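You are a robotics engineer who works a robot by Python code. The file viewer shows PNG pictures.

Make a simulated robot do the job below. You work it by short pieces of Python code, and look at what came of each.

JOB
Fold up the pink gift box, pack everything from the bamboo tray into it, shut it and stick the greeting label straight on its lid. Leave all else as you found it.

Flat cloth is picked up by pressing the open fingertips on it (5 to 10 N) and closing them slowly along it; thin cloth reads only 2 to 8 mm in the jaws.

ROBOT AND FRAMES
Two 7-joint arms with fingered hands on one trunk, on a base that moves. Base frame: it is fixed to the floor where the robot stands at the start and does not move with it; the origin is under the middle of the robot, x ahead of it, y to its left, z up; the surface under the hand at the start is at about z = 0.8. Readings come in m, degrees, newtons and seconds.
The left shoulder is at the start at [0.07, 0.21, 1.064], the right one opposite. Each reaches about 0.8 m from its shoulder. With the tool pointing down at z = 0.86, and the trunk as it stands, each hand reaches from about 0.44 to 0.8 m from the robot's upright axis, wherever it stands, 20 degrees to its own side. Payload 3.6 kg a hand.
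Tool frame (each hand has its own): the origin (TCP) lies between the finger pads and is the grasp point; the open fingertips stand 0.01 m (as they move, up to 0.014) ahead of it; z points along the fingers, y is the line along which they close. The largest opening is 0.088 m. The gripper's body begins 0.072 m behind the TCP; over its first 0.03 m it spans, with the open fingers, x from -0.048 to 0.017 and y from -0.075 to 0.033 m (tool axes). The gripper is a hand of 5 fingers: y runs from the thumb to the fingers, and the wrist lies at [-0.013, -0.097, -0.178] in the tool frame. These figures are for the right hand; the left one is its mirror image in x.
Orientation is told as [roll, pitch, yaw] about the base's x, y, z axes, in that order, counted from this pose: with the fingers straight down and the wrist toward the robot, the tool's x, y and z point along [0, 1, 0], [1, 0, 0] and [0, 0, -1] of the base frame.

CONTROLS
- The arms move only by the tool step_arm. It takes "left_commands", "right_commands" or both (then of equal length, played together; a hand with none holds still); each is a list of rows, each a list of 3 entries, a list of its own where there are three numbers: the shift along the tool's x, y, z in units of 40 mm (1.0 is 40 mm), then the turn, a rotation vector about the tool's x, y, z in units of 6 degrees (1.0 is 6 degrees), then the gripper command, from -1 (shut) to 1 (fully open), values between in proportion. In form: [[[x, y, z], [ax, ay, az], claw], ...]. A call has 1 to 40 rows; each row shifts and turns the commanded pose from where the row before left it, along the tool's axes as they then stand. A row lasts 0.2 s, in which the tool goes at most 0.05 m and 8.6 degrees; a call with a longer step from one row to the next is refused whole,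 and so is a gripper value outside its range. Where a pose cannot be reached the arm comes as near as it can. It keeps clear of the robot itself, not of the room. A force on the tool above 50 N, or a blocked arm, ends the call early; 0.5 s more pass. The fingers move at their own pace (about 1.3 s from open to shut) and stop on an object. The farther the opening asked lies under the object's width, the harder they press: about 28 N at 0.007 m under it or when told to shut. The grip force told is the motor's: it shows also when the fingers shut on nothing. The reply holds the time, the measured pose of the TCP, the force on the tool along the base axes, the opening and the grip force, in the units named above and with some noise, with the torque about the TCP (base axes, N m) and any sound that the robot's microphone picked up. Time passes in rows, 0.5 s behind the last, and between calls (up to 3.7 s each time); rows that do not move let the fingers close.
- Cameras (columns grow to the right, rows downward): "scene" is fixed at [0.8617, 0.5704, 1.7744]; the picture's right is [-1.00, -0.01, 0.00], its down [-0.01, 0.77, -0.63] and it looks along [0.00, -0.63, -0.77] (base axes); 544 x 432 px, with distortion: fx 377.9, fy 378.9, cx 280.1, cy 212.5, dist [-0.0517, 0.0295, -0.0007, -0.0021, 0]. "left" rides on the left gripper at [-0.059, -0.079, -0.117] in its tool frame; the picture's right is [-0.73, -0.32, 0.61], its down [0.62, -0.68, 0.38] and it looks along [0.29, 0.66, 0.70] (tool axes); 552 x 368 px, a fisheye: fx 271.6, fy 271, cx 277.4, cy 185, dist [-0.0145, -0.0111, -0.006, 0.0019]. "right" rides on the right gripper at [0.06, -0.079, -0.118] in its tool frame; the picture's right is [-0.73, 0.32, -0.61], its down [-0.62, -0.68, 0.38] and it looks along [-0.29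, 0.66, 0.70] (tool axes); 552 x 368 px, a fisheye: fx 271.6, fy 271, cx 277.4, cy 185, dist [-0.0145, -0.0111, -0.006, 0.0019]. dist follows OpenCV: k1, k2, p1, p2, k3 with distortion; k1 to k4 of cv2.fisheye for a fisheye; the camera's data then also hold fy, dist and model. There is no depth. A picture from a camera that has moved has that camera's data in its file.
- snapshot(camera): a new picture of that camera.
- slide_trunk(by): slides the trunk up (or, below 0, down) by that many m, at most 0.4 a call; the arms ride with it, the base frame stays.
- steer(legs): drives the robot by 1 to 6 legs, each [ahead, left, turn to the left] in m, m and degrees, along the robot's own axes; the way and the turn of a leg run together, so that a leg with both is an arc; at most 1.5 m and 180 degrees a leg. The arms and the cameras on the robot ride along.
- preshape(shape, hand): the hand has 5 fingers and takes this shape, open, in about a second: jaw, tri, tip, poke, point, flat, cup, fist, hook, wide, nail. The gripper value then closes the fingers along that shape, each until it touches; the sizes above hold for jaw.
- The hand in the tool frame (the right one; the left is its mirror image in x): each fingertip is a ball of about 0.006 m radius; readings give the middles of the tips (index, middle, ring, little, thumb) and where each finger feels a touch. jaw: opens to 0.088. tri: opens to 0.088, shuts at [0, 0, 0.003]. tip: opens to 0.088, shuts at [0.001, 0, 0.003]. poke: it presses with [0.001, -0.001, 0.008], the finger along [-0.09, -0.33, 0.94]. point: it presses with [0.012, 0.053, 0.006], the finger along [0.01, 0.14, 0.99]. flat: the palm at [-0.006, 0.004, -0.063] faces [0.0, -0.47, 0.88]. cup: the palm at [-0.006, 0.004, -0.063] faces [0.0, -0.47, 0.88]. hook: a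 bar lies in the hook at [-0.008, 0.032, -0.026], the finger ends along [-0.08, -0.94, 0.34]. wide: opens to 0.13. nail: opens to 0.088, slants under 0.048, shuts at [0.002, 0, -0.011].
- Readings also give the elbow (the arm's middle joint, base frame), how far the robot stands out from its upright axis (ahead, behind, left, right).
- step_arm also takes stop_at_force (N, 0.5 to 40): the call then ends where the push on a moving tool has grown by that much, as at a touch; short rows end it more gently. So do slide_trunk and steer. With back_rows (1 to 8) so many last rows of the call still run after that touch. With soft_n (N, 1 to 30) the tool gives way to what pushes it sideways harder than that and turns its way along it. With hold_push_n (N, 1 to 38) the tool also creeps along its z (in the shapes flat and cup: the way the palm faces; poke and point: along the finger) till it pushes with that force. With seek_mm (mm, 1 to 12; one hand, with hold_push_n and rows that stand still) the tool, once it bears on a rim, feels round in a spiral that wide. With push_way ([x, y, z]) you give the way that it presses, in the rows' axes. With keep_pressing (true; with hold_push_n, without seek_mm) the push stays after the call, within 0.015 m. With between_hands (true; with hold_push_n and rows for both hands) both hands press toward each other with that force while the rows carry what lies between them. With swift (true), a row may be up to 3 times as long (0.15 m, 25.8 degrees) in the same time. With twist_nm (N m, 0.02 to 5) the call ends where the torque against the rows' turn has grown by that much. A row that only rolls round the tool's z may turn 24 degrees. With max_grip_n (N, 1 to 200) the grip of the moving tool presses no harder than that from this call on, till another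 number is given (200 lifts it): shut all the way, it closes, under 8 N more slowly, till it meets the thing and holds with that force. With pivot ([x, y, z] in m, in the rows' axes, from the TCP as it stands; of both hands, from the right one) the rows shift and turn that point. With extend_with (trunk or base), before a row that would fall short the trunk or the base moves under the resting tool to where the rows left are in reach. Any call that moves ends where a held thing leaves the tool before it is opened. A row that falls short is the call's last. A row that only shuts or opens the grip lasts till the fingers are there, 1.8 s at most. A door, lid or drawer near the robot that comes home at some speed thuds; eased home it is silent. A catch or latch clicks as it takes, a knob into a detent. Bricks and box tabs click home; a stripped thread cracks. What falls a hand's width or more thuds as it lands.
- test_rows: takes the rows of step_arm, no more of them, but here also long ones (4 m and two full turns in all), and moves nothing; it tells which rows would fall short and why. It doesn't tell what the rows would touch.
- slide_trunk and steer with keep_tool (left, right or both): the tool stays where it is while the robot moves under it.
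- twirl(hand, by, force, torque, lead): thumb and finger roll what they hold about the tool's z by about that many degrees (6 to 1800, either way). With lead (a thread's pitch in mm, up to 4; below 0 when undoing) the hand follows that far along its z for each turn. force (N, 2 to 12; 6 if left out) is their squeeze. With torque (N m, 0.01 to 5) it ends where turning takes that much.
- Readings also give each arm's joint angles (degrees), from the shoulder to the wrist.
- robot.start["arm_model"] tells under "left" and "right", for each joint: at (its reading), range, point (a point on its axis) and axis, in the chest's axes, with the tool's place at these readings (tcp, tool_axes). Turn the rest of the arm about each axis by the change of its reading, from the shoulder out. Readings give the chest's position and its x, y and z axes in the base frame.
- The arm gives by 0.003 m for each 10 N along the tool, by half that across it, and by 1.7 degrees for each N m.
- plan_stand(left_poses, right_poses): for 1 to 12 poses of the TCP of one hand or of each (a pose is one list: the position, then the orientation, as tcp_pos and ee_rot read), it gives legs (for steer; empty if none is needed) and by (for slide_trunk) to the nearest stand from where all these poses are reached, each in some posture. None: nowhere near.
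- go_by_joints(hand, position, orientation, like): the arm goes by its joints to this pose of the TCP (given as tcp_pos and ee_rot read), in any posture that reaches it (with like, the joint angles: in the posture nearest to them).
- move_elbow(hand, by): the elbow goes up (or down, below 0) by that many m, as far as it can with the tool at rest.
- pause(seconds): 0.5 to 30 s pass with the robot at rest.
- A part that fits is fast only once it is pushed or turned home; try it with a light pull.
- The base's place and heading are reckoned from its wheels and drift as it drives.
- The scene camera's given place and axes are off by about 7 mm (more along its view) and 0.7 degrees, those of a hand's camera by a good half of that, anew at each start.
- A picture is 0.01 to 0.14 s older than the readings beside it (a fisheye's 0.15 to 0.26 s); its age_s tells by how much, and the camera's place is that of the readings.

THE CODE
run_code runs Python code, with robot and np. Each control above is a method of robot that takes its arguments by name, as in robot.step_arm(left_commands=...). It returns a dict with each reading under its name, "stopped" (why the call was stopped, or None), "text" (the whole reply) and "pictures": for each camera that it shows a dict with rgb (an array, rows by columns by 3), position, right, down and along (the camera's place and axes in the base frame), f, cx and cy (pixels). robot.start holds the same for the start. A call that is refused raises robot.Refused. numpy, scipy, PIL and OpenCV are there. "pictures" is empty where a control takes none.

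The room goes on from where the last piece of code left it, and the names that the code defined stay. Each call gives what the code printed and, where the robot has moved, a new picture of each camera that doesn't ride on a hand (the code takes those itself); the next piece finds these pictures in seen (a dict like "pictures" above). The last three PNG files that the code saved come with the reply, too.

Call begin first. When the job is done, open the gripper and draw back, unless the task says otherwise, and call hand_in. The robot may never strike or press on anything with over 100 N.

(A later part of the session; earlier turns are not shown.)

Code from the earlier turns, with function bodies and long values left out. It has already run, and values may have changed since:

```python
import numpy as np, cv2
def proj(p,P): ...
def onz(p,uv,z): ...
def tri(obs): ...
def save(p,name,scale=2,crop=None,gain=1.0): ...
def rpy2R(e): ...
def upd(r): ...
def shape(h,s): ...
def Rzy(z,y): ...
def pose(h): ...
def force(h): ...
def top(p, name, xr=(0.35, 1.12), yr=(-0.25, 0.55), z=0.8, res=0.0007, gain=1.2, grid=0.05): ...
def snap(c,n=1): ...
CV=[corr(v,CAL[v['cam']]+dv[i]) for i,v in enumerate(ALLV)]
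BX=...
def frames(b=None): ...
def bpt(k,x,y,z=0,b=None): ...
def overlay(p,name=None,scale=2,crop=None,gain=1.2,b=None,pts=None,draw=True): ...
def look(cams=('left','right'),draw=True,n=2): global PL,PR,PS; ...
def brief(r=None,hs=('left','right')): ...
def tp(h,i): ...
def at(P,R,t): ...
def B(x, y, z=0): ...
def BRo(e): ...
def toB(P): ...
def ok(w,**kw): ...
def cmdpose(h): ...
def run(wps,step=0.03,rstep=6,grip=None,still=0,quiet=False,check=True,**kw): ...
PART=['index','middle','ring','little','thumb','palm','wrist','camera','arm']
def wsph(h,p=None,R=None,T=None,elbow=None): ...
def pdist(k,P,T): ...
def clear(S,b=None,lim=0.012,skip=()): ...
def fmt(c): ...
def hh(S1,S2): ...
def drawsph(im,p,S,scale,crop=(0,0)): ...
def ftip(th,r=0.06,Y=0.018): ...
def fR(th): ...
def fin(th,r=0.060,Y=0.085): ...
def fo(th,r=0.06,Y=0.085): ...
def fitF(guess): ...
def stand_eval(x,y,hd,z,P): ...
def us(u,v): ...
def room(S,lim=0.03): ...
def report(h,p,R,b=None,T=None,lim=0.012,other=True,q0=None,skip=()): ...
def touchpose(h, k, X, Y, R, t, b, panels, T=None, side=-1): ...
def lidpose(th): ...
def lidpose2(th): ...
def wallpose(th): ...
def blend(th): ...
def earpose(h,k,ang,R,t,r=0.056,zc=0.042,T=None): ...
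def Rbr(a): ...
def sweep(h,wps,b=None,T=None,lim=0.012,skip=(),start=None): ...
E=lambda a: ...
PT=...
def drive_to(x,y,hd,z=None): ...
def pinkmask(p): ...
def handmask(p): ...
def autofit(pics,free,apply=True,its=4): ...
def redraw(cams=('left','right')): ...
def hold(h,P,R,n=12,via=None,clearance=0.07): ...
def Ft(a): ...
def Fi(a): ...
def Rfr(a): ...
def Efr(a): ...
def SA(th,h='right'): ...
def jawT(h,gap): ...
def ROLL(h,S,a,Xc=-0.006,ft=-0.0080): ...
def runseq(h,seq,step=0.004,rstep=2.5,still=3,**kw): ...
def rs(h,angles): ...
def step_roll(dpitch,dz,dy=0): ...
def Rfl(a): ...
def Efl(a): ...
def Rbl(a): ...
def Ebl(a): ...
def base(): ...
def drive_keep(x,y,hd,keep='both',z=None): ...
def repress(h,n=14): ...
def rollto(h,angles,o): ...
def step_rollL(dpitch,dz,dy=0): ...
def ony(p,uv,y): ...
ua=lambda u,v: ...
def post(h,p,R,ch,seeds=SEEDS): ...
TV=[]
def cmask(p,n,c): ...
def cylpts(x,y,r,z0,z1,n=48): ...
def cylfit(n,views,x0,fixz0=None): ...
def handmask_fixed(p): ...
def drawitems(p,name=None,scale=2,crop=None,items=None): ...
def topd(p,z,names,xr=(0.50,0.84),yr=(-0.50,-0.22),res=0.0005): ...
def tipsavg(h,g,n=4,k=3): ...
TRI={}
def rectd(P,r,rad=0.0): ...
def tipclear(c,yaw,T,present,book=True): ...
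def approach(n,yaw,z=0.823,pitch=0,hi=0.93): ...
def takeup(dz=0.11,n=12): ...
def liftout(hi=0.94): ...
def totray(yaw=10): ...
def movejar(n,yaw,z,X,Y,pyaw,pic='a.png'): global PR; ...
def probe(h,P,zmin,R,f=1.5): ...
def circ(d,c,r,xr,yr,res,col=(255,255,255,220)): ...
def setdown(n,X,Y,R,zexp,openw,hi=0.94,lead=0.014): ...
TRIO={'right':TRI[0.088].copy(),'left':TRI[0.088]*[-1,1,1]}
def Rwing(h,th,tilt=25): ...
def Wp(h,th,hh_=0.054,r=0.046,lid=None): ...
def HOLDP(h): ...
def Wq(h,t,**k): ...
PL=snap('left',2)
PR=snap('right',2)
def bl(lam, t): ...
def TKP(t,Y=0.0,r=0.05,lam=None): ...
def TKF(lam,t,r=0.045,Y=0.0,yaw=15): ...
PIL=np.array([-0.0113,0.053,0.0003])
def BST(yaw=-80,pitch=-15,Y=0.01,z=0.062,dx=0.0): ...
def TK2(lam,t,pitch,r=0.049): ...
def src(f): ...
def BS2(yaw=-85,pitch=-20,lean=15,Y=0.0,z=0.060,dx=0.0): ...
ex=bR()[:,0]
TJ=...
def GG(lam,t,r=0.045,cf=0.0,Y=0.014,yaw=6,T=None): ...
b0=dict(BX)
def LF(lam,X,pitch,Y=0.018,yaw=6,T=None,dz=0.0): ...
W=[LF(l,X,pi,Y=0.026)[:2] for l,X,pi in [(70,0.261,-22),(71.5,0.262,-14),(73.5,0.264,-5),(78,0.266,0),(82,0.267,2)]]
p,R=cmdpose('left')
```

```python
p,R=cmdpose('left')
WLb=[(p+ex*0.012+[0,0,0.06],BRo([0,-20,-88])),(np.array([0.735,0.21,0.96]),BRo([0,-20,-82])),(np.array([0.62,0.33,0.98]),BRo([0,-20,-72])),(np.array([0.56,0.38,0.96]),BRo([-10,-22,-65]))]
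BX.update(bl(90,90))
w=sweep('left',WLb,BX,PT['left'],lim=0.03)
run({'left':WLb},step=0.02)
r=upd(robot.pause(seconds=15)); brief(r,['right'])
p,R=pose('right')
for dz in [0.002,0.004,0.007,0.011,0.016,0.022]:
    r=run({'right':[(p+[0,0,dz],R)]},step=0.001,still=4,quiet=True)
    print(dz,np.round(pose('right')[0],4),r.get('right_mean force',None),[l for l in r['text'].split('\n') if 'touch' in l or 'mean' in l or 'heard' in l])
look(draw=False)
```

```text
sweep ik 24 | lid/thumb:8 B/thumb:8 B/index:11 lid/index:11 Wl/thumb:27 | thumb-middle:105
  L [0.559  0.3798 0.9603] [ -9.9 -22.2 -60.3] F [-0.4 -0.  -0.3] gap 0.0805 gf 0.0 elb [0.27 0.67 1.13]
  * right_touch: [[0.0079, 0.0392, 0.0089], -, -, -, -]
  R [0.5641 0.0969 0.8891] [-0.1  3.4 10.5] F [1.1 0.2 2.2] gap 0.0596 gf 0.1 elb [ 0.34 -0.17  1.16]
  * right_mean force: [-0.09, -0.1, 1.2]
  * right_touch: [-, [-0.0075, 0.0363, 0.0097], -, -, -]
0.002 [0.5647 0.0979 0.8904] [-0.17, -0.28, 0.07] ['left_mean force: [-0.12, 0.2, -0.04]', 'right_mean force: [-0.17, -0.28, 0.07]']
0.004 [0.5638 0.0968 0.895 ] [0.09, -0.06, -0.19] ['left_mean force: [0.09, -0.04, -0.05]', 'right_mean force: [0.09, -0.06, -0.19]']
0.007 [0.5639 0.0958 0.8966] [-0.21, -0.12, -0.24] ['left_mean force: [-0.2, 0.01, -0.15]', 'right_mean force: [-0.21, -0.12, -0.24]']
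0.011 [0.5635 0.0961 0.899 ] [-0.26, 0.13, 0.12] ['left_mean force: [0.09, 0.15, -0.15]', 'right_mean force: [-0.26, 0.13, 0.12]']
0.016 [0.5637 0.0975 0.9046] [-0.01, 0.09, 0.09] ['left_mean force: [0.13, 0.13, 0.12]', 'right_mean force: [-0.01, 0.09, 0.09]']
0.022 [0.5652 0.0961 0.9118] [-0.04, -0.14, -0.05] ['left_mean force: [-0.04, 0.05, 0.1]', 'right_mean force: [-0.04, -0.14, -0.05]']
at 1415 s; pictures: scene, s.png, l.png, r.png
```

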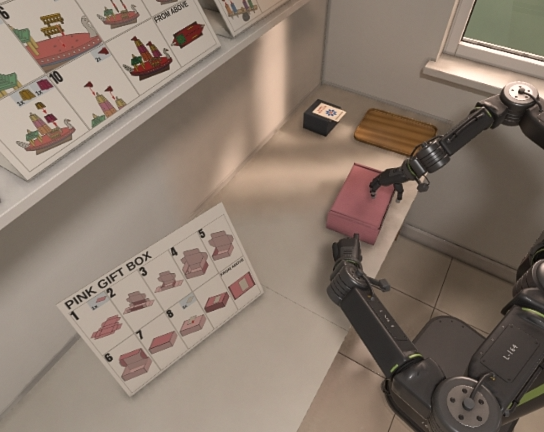

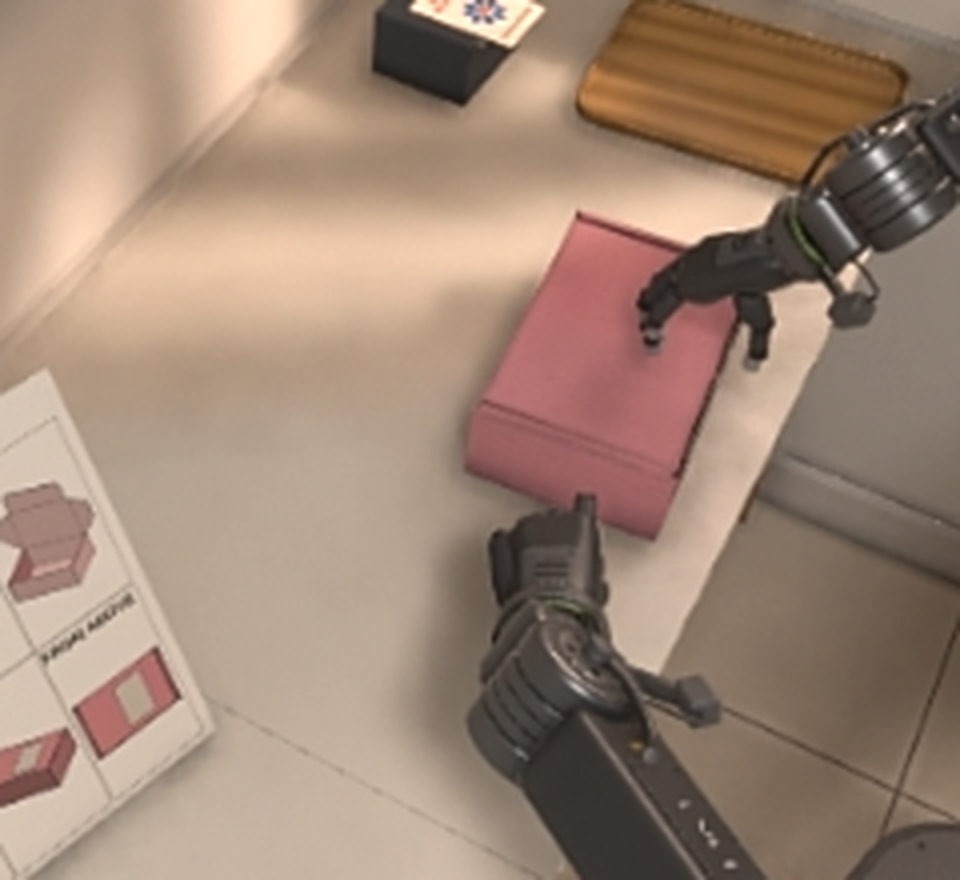

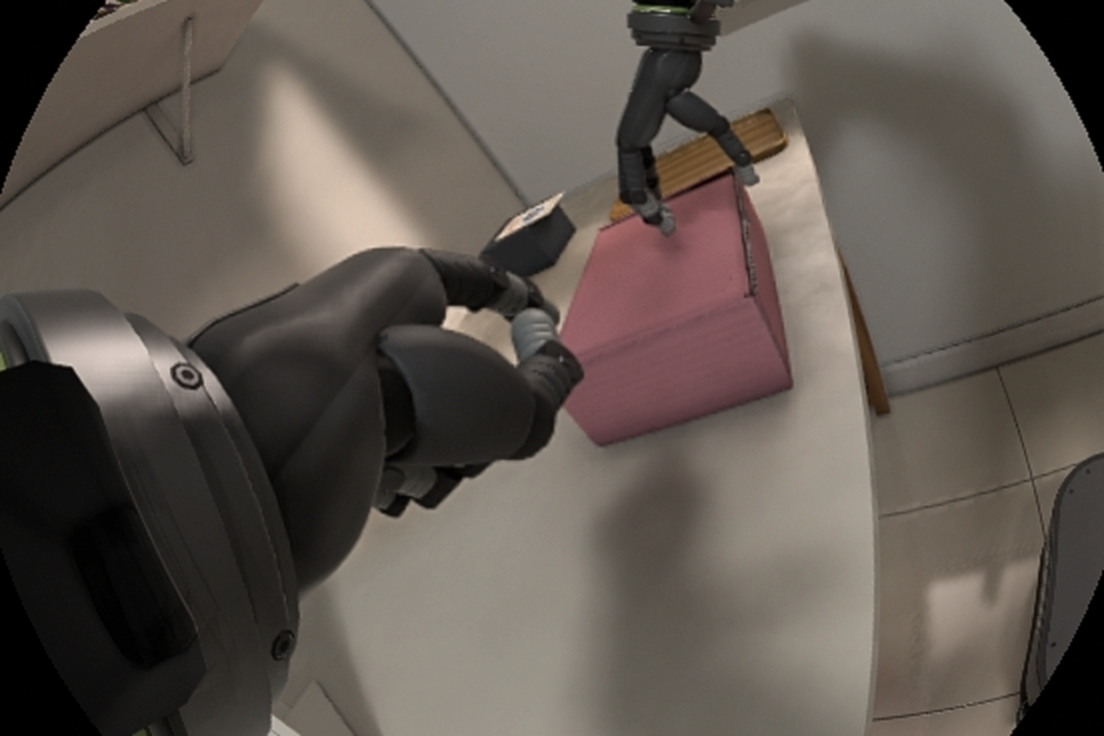

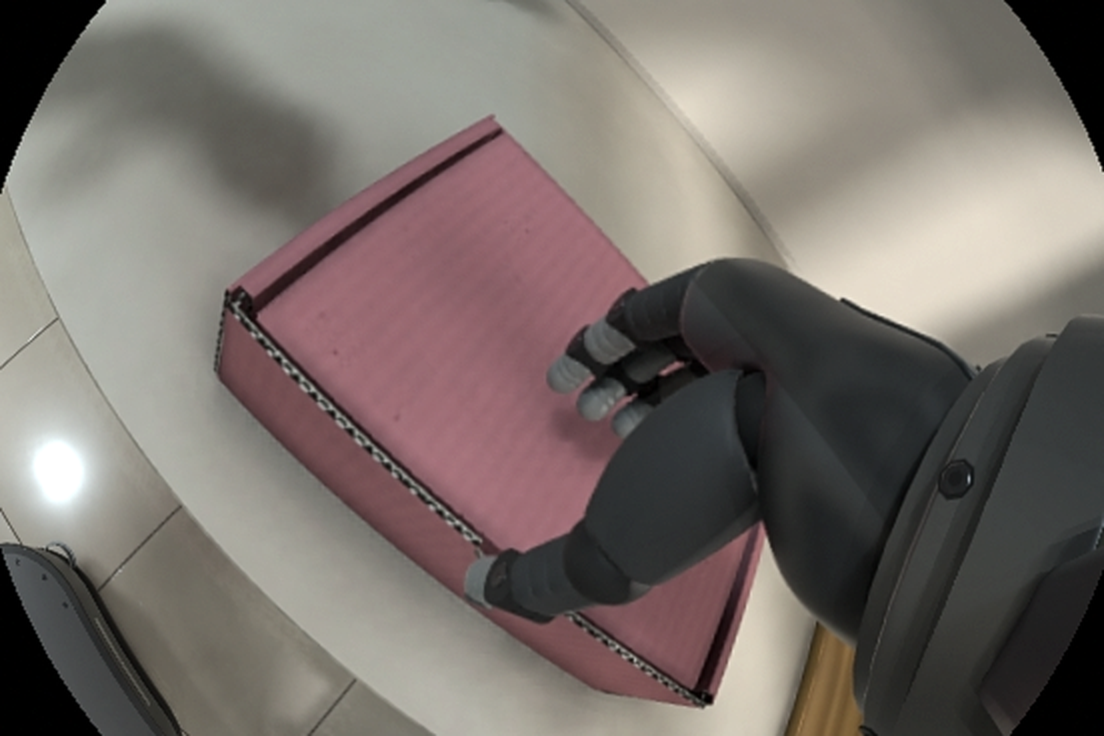

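```python
run({'right':[(np.array([0.56,0.09,0.98]),BRo([0,0,6])),(np.array([0.58,0.02,1.03]),BRo([0,-8,0]))]},step=0.025)
import os,glob
print(sorted(glob.glob('*.png')))
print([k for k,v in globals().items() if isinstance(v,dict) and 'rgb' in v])
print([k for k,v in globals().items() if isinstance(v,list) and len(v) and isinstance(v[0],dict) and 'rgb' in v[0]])
look(draw=False)
```

```text
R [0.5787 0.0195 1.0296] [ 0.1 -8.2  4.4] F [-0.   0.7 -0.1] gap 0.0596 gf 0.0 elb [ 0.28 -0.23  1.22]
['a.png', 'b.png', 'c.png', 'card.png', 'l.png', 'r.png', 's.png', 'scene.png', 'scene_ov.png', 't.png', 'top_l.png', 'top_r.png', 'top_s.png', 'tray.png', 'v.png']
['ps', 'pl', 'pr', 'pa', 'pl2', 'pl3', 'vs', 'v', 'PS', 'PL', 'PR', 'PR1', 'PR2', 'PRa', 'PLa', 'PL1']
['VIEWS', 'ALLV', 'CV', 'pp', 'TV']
at 1417 s; pictures: scene, s.png, l.png, r.png
```

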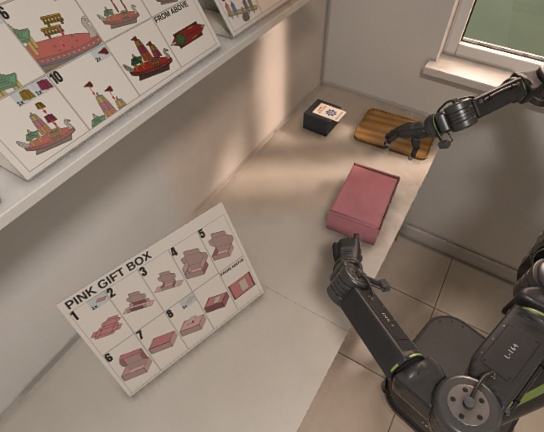

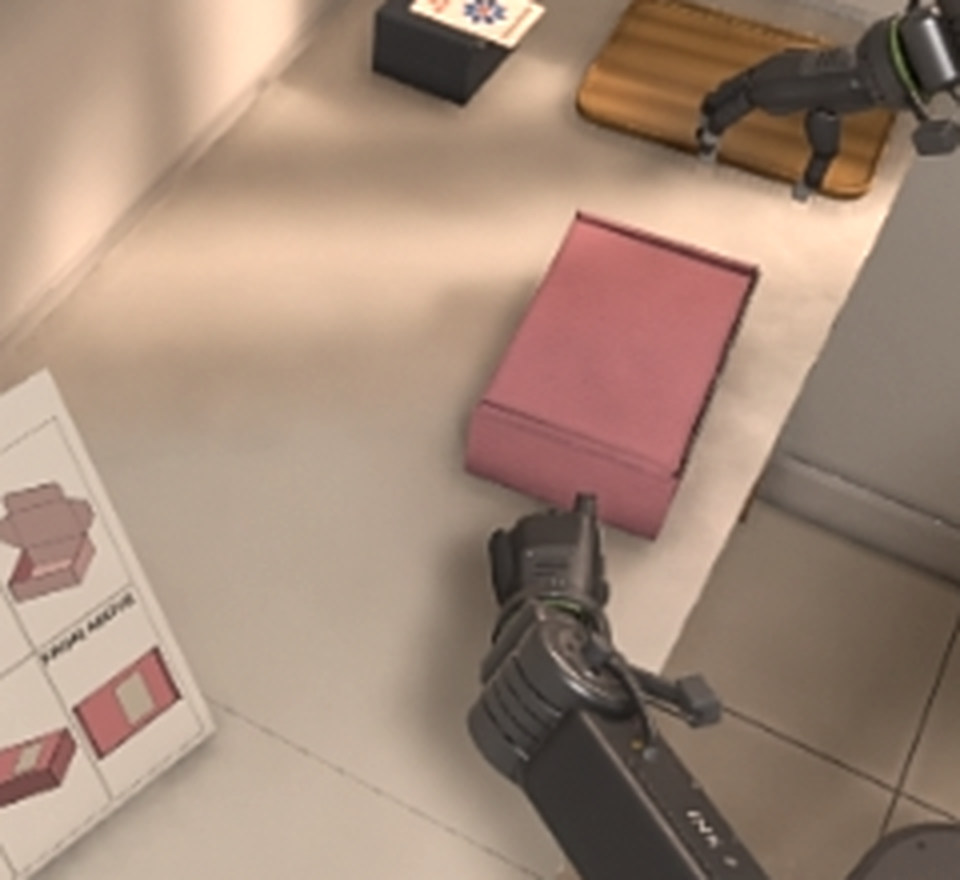

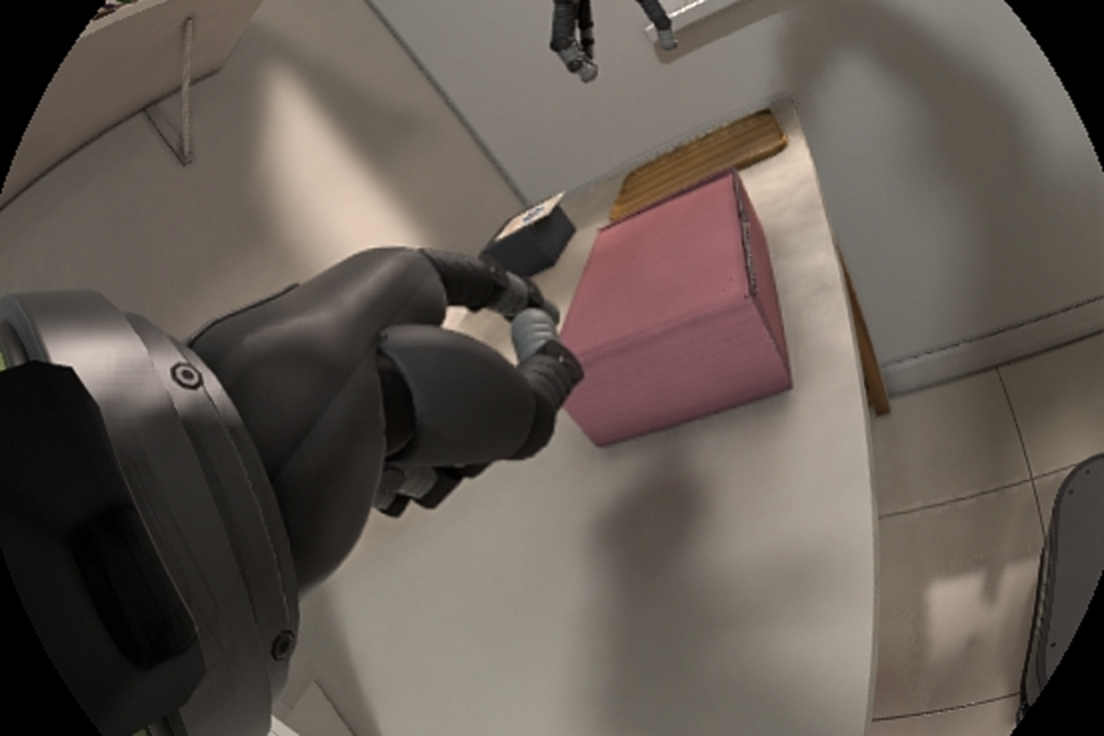

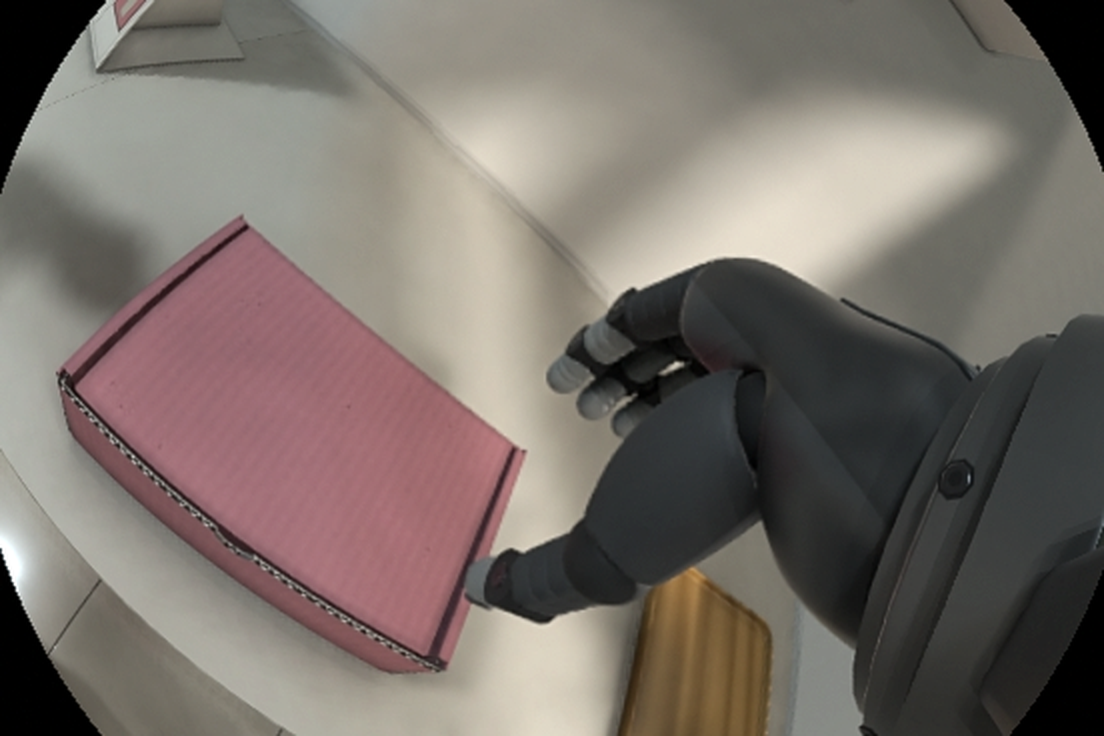

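```python
BX.update(F=90,B=90,lid=90,tuck=90)
print(autofit([PL,PR],['x','y','yaw']))
PBOX=[PL,PR]
from PIL import Image
Image.open('card.png').save('a.png'); print(Image.open('card.png').size)
print(len(CV),len(TV))
ims=[]
for i,v in enumerate(TV):
    print(i,np.round(v['position'],3))
    top(v,'t%d.png'%i,xr=(0.80,1.06),yr=(-0.38,-0.14),z=0.876,res=0.0005,gain=1.0,grid=0.02)
ims=[Image.open('t%d.png'%i) for i in range(len(TV))]
w_,h_=ims[0].size; S=Image.new('RGB',(2*w_,h_*((len(ims)+1)//2)))
for i,im in enumerate(ims): S.paste(im,((i%2)*w_,(i//2)*h_))
S.save('b.png')
overlay(PR,'c.png')
```

```text
{'x': 0.6333, 'y': 0.0804, 'yaw': 4.3} n [209, 198] med 0.9
None
(1343, 972)
11 4
0 [ 0.56  -0.231  1.09 ]
1 [ 0.623 -0.284  1.077]
2 [ 0.508 -0.176  1.003]
3 [ 0.52  -0.117  1.041]
at 1417 s; pictures: t3.png, b.png, c.png
```

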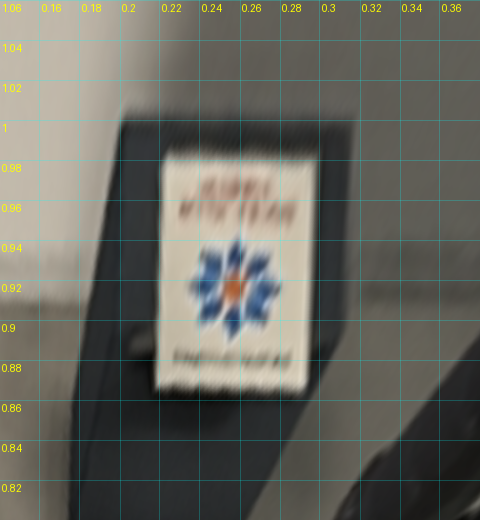

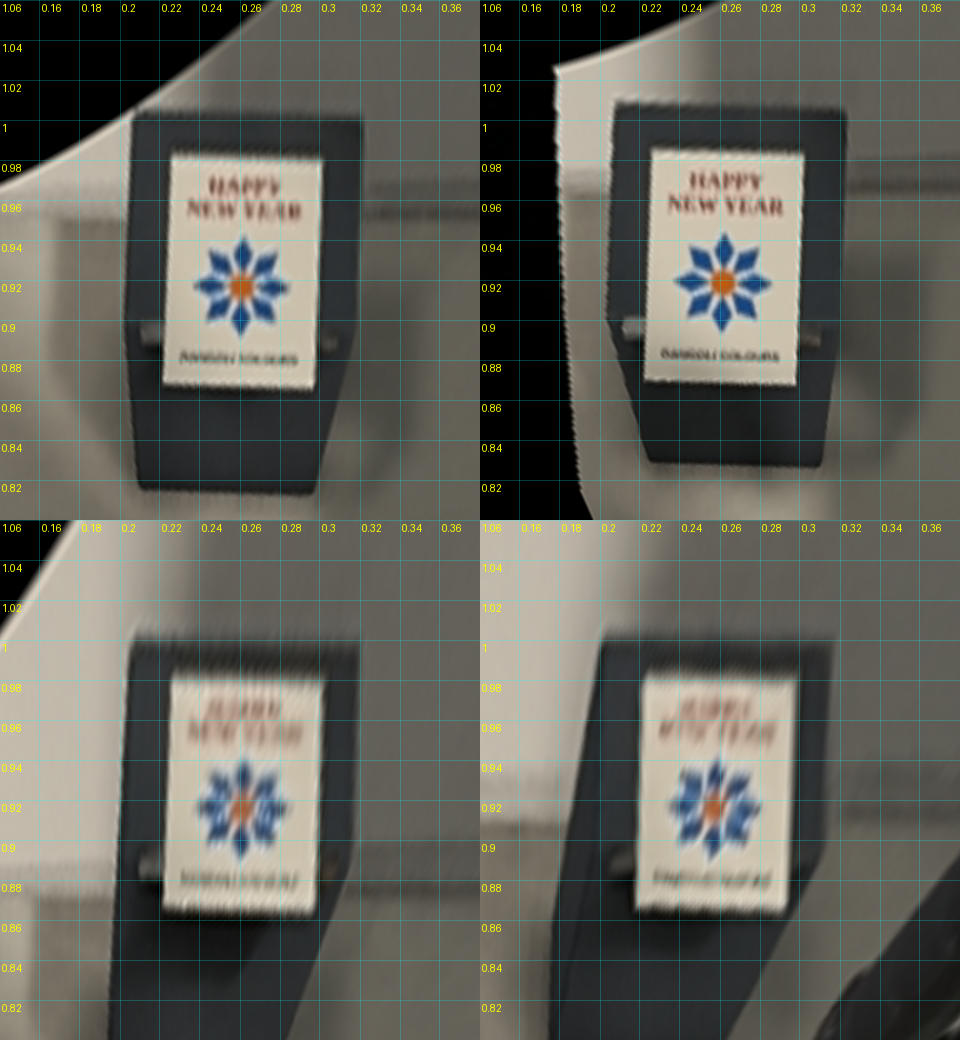

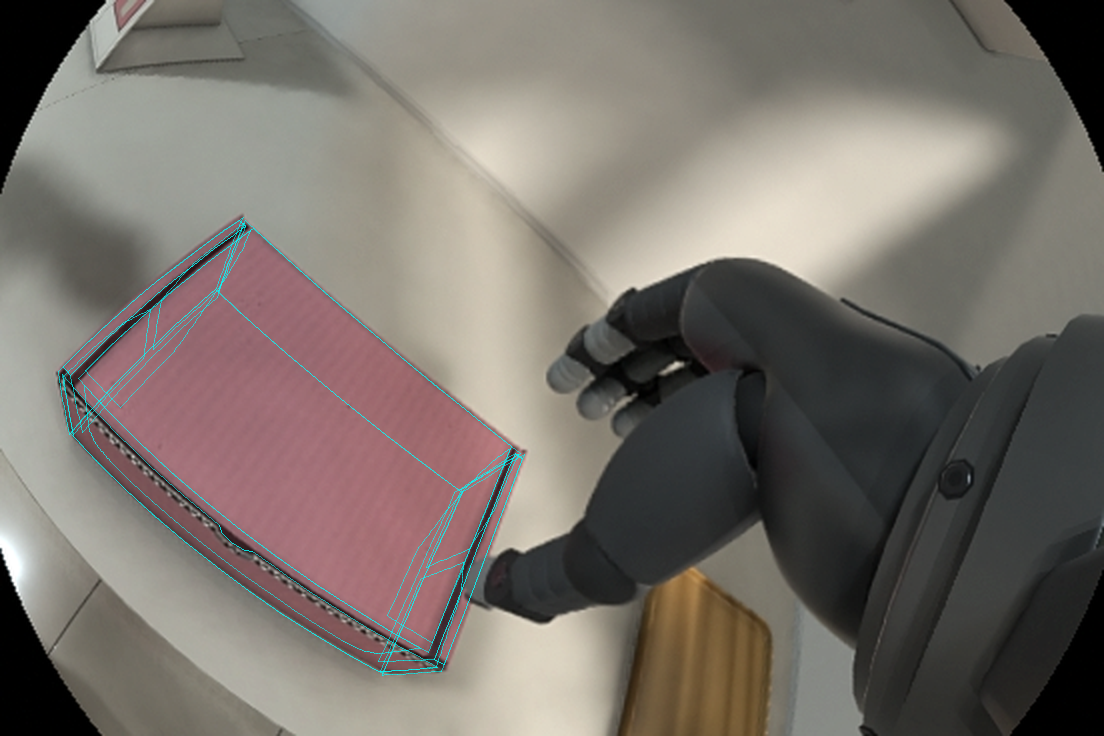

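```python
Image.open('card.png').save('a.png')
for i in [2,3]:
    v=TV[i]; uv=np.array(proj(v,np.array([0.92,-0.26,0.86]))).ravel(); u,w=int(uv[0]),int(uv[1])
    save(v,'bc'[i-2]+'.png',scale=7,crop=(max(0,u-65),max(0,w-55),u+65,w+55),gain=2.0)
```

```text
at 1417 s; pictures: a.png, b.png, c.png
```

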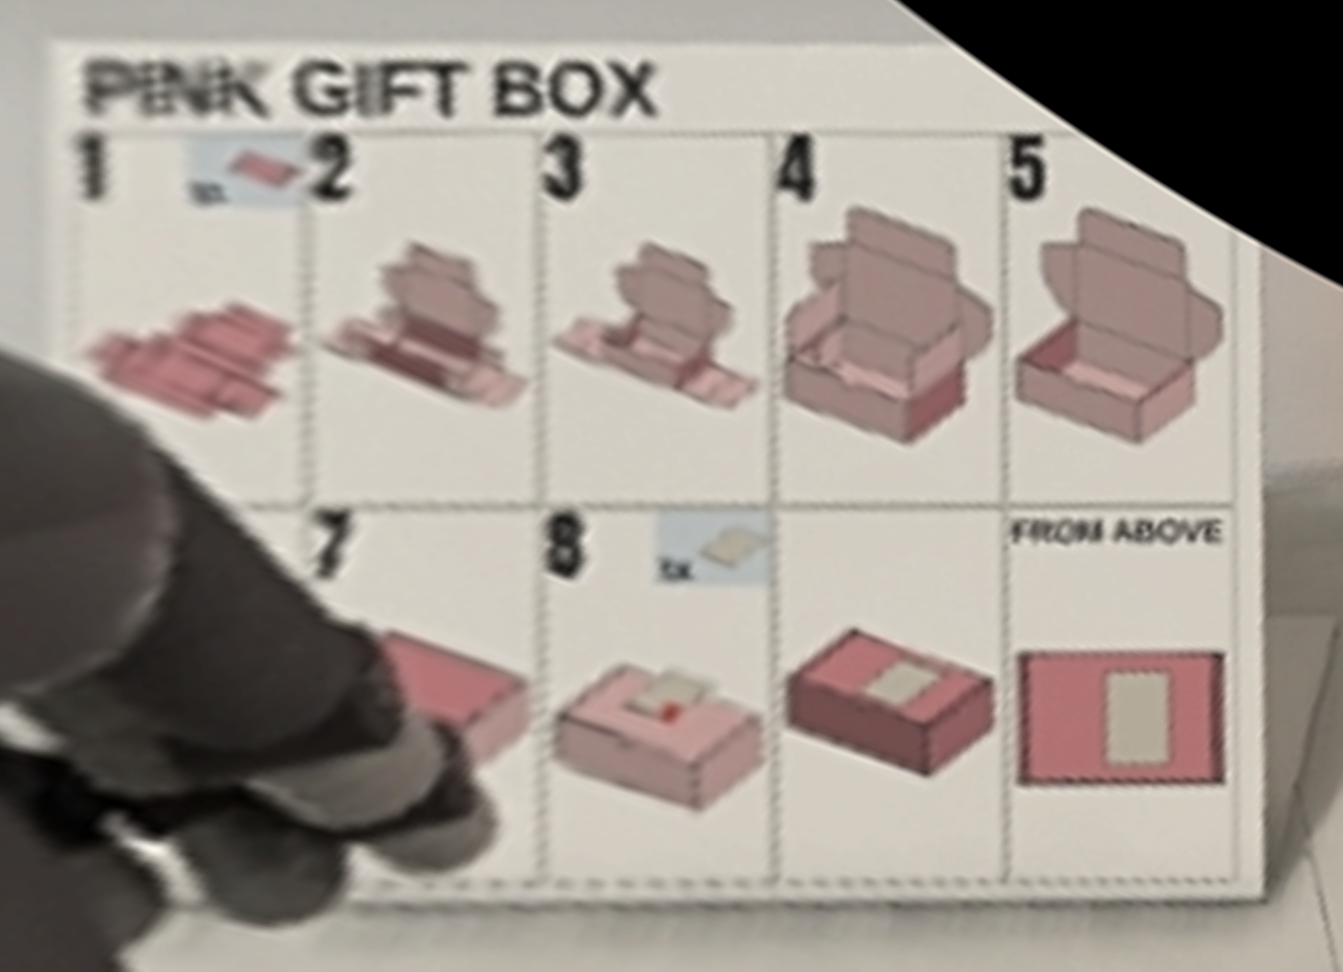

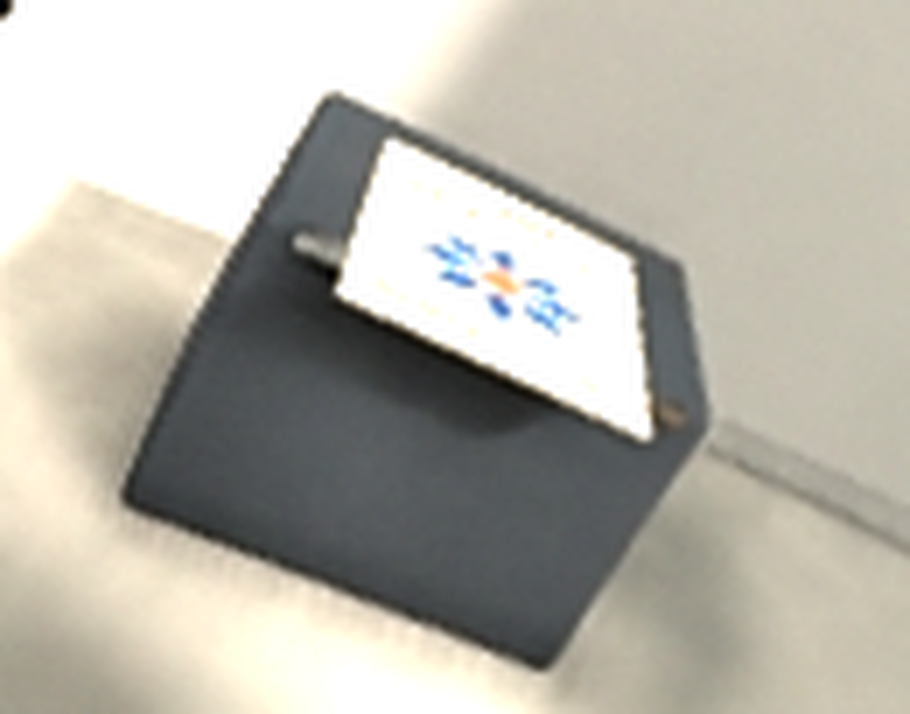

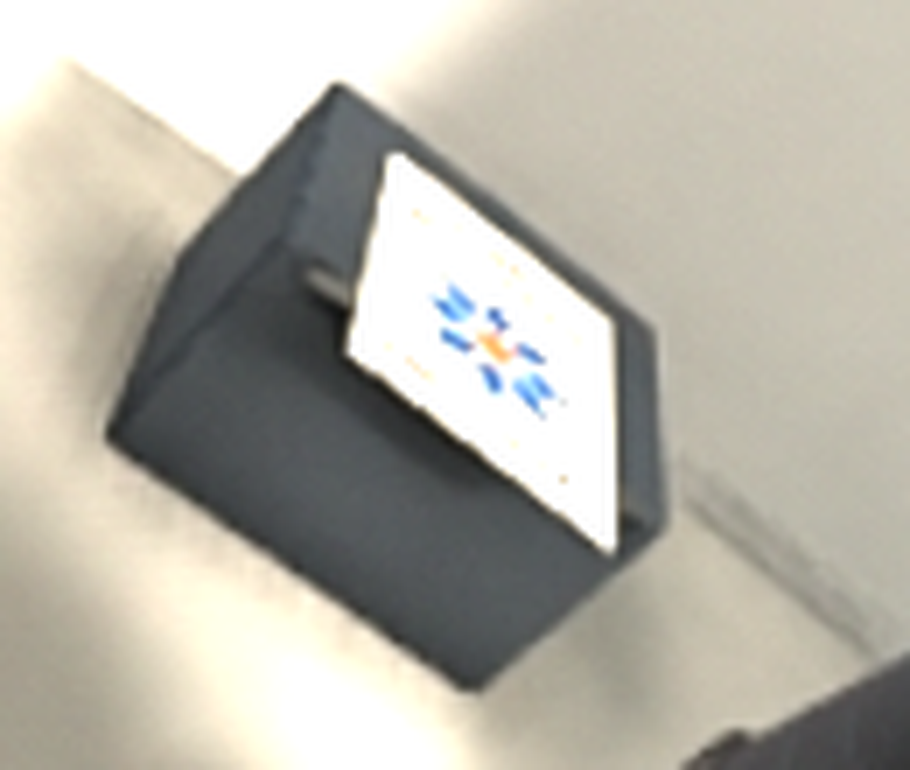

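```python
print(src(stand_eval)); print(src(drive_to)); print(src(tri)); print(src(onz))
print(np.round(TRI['right'] if isinstance(TRI,dict) else TRI,4)); print(np.round(TRIO['right'] if isinstance(TRIO,dict) else TRIO,4))
Ppick=np.array([0.876,-0.259,0.878]); Rp=Rzy(-2,-60) if False else rpy2R([0,-60,-2])
Pplace=B(-0.045,-0.019,0.095); Rpl=BRo([0,-60,0])
for pi in [-55,-60,-65,-70]:
    S=wsph('right',Ppick,rpy2R([0,pi,-2]),TRI['right'] if isinstance(TRI,dict) else TRI)
    print(pi,type(S),fmt(room(S,0.06)))
```

```text
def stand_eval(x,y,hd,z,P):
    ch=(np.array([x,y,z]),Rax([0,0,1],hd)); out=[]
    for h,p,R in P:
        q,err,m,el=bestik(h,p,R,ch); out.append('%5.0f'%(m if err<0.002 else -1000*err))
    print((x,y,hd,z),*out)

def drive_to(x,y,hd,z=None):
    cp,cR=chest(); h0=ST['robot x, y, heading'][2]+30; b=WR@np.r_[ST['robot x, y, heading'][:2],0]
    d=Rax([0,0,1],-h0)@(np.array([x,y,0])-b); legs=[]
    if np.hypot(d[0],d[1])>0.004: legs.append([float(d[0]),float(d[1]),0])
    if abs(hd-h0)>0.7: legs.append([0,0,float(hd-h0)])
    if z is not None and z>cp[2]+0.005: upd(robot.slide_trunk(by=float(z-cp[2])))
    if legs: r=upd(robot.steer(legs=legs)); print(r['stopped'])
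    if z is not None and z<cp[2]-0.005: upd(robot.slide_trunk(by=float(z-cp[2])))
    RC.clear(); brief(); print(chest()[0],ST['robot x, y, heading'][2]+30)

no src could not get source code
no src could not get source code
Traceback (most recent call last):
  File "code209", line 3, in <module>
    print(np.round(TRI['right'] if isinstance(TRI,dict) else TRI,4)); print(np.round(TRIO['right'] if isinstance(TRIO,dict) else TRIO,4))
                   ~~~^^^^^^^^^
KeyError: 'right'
at 1417 s; pictures: none, as the robot has not moved
```

```python
TRIS=np.array([[0.007,0.005,0.003],[-0.007,0.005,0.0035],[-0.0211,-0.0055,-0.0457],[-0.0311,-0.0066,-0.0512],[0,-0.007,0.003]])
print(PART)
Ppick=np.array([0.876,-0.259,0.878])
for pi in [-50,-55,-60,-65,-70]:
    S=wsph('right',Ppick,rpy2R([0,pi,-2]),TRIS)
    o={}
    for k in range(len(PART)):
        m=S[:,4]==k
        if m.any():
            i=np.argmin(S[m,2]-S[m,3]); o[PART[k]]=(round(float((S[m,2]-S[m,3])[i]),3),round(float(S[m,0][i]),2))
    print(pi,o)
Pplace=B(-0.045,-0.019,0.095)
pl=at(B(0.04,-0.019,0.087),BRo([0,-20,-70]),PIL)
P=[('right',Ppick,rpy2R([0,-60,-2])),('right',Ppick+[-0.06,0,0.06],rpy2R([0,-60,-2])),('right',Pplace,BRo([0,-60,0])),('right',Pplace+[-0.06,0,0.03],BRo([0,-60,0])),('left',pl[0],pl[1])]
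for x,y,hd in [(0.12,-0.05,0),(0.12,0.05,-15),(0.12,0.1,-15),(0.12,0.0,0),(0.12,0.1,-30),(0.057,0.198,-15),(0.05,0.15,0),(0.1,0.15,-15)]:
    for z in [1.08,1.16]:
        stand_eval(x,y,hd,z,P)
```

```text
['index', 'middle', 'ring', 'little', 'thumb', 'palm', 'wrist', 'camera', 'arm']
-50 {'index': (0.874, 0.88), 'middle': (0.874, 0.88), 'ring': (0.898, 0.84), 'little': (0.9, 0.83), 'thumb': (0.861, 0.85), 'palm': (0.898, 0.78), 'wrist': (0.878, 0.68), 'camera': (0.873, 0.73)}
-55 {'index': (0.875, 0.88), 'middle': (0.875, 0.88), 'ring': (0.894, 0.83), 'little': (0.896, 0.83), 'thumb': (0.859, 0.85), 'palm': (0.89, 0.78), 'wrist': (0.861, 0.67), 'camera': (0.86, 0.73)}
-60 {'index': (0.875, 0.88), 'middle': (0.875, 0.88), 'ring': (0.891, 0.83), 'little': (0.892, 0.83), 'thumb': (0.857, 0.85), 'palm': (0.881, 0.77), 'wrist': (0.843, 0.67), 'camera': (0.847, 0.73)}
-65 {'index': (0.876, 0.88), 'middle': (0.876, 0.88), 'ring': (0.887, 0.83), 'little': (0.888, 0.83), 'thumb': (0.855, 0.83), 'palm': (0.872, 0.77), 'wrist': (0.825, 0.67), 'camera': (0.833, 0.73)}
-70 {'index': (0.876, 0.88), 'middle': (0.876, 0.88), 'ring': (0.883, 0.83), 'little': (0.884, 0.82), 'thumb': (0.851, 0.83), 'palm': (0.863, 0.77), 'wrist': (0.808, 0.68), 'camera': (0.82, 0.73)}
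(0.12, -0.05, 0, 1.08)    41    47    18    15    39
(0.12, -0.05, 0, 1.16)    41    41    21    21    42
(0.12, 0.05, -15, 1.08)    26    53    27    17    32
(0.12, 0.05, -15, 1.16)   -15    45    27    27    38
(0.12, 0.1, -15, 1.08)    26    54    24    10    32
(0.12, 0.1, -15, 1.16)   -26    38    31    21    38
(0.12, 0.0, 0, 1.08)    48    50    25    16    44
(0.12, 0.0, 0, 1.16)    43    48    26    26    48
(0.12, 0.1, -30, 1.08)   -47    26    27    19    21
(0.12, 0.1, -30, 1.16)   -72    15    29    30    27
(0.057, 0.198, -15, 1.08)   -82   -22    29    14    53
(0.057, 0.198, -15, 1.16)  -104   -43    41    24    54
(0.05, 0.15, 0, 1.08)   -29    55    21     7    44
(0.05, 0.15, 0, 1.16)   -55    40    33    18    44
(0.1, 0.15, -15, 1.08)   -30    46    23     9    38
(0.1, 0.15, -15, 1.16)   -65    39    35    20    44
at 1417 s; pictures: none, as the robot has not moved
```

```python
p,R=cmdpose('left'); run({'left':[(p+[-0.02,0,0.06],R)]},quiet=True)
drive_to(0.115,0.02,0,1.14)
shape('right','tri')
look(draw=True)
```

```text
None
  L [0.537  0.3174 1.0195] [ -9.9 -22.1 -45.7] F [-0.3  0.2  0. ] gap 0.0805 gf 0.0 elb [0.18 0.54 1.13]
  R [ 0.6673 -0.0221  1.0298] [ 0.1 -8.3 18.9] F [ 0.5  0.6 -0.5] gap 0.0596 gf 0.0 elb [ 0.44 -0.34  1.21]
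[0.1196 0.0209 1.1355] -0.1999999999999993
at 1422 s; pictures: scene, s.png, l.png, r.png
```

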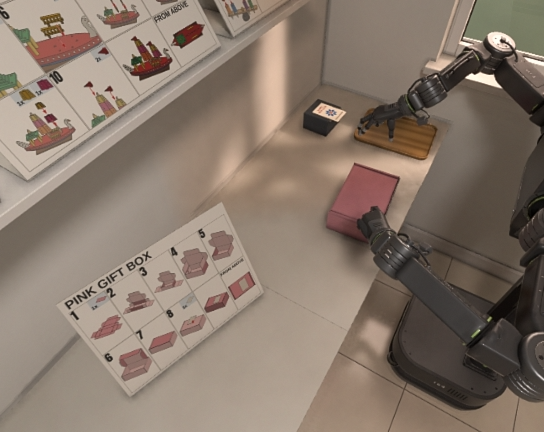

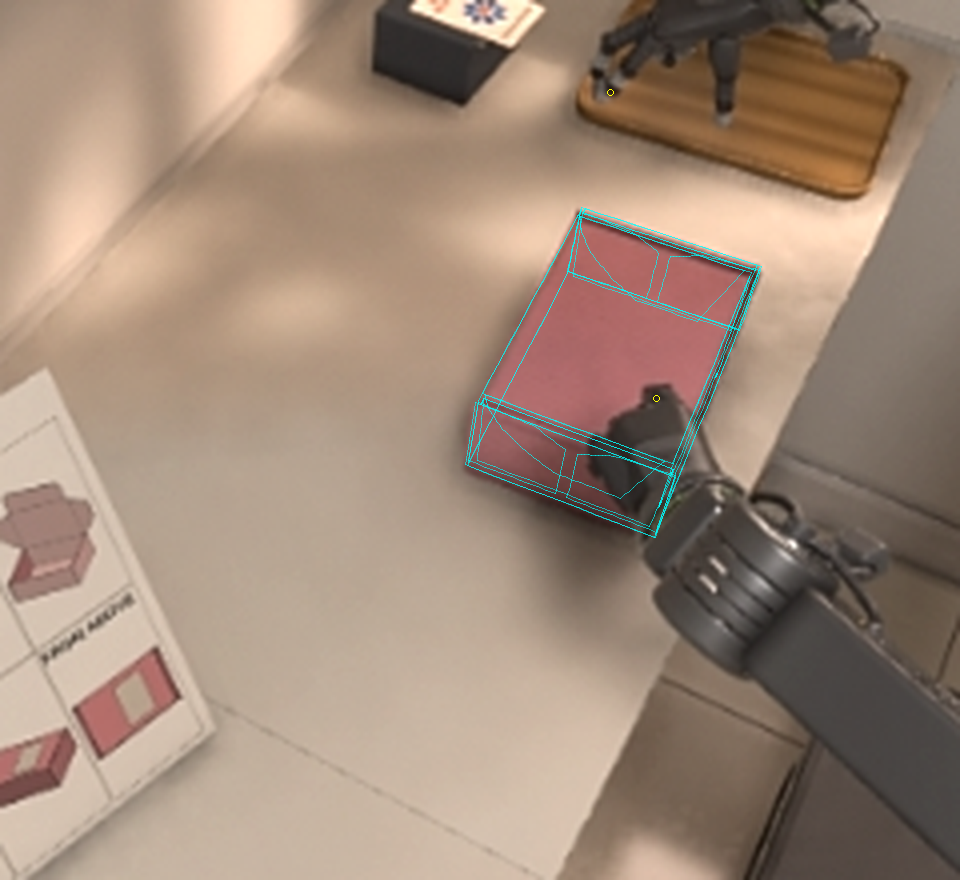

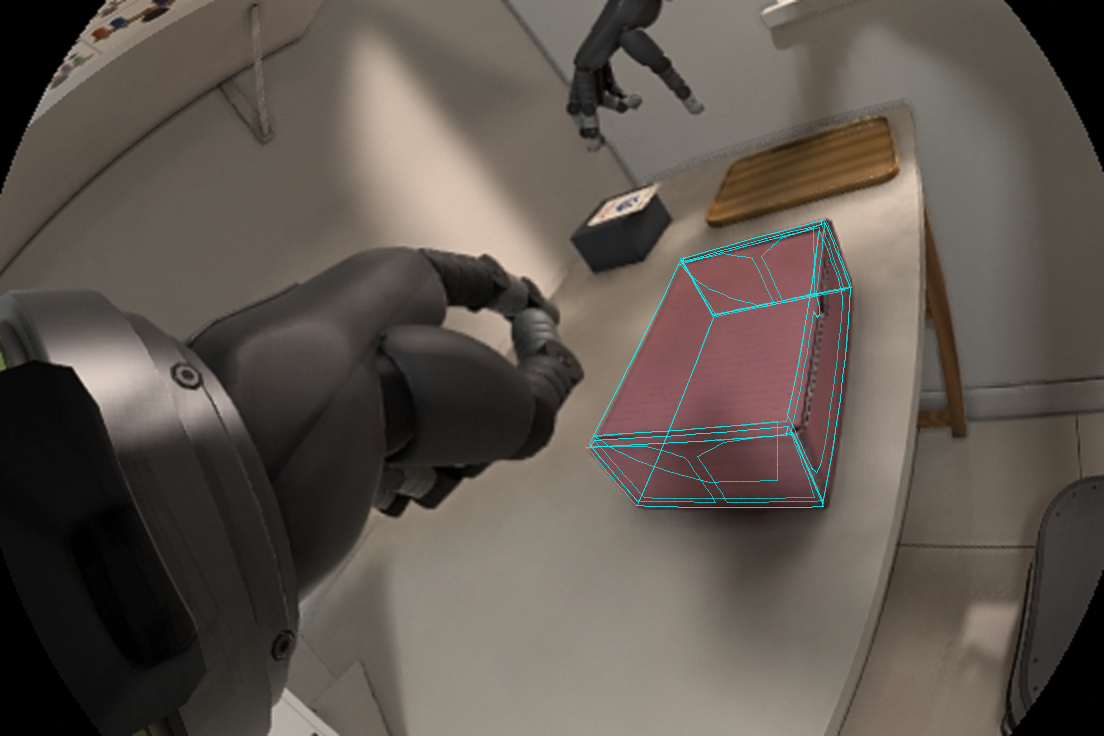

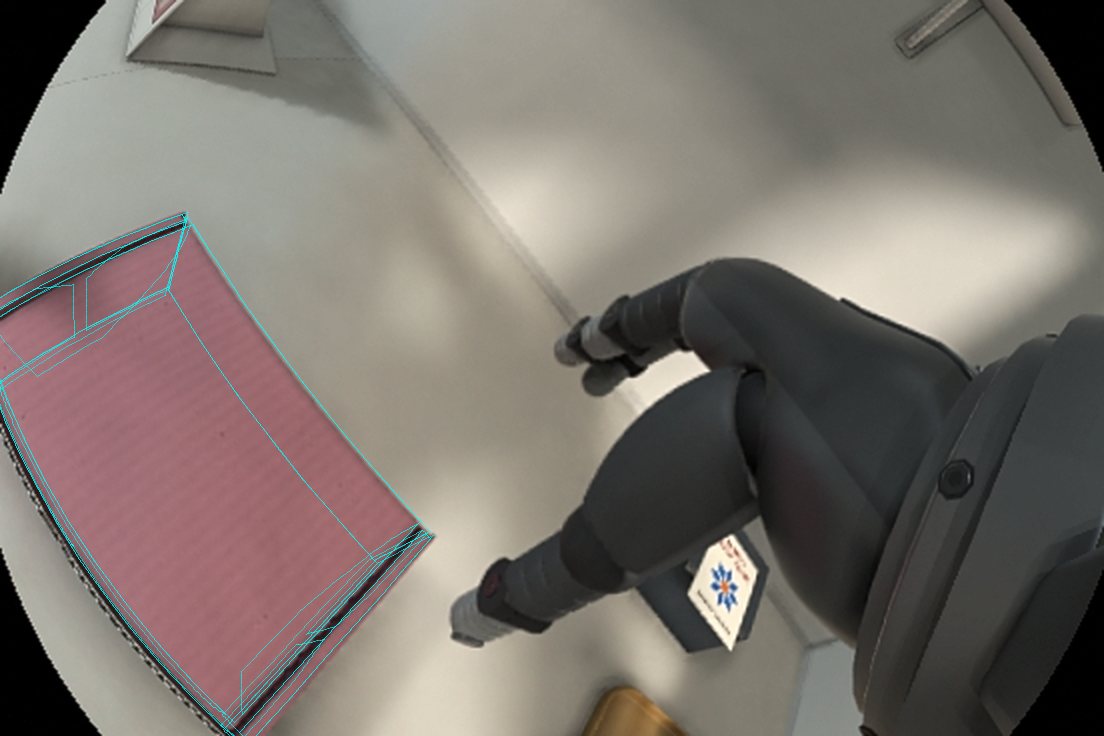

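```python
VW=[(np.array([0.76,-0.2,1.02]),rpy2R([0,-20,0])),(np.array([0.86,-0.33,0.98]),rpy2R([0,-25,-8])),(np.array([0.83,-0.33,0.93]),rpy2R([0,-50,-5]))]
w=sweep('right',VW,BX,TRIO['right'],lim=0.04)
print(ok({'right':VW}))
LV=[]
if min(list(w.values())+[1])>0.02:
    for i,wp in enumerate(VW):
        run({'right':[wp]},step=0.025)
        robot.pause(seconds=0.6)
        LV.append(snap('right',3))
    save(LV[0],'a.png');save(LV[1],'b.png');save(LV[2],'c.png')
```

```text
sweep ik 21 | sill/arm:21 | camera-index:274
True
  R [ 0.7595 -0.2005  1.0208] [  0.  -19.7   0.2] F [-0.3 -0.3 -0.2] gap 0.0822 gf 0.1 elb [ 0.39 -0.41  1.18]
  R [ 0.8589 -0.3307  0.9815] [ -0.  -24.9  -8. ] F [0.1 0.8 0.2] gap 0.0822 gf 0.1 elb [ 0.41 -0.4   1.15]
  R [ 0.8297 -0.3318  0.9306] [ -0.  -50.1  -5.2] F [ 0.3  0.1 -0.4] gap 0.0822 gf 0.0 elb [ 0.37 -0.42  1.06]
at 1430 s; pictures: scene, a.png, b.png, c.png
```

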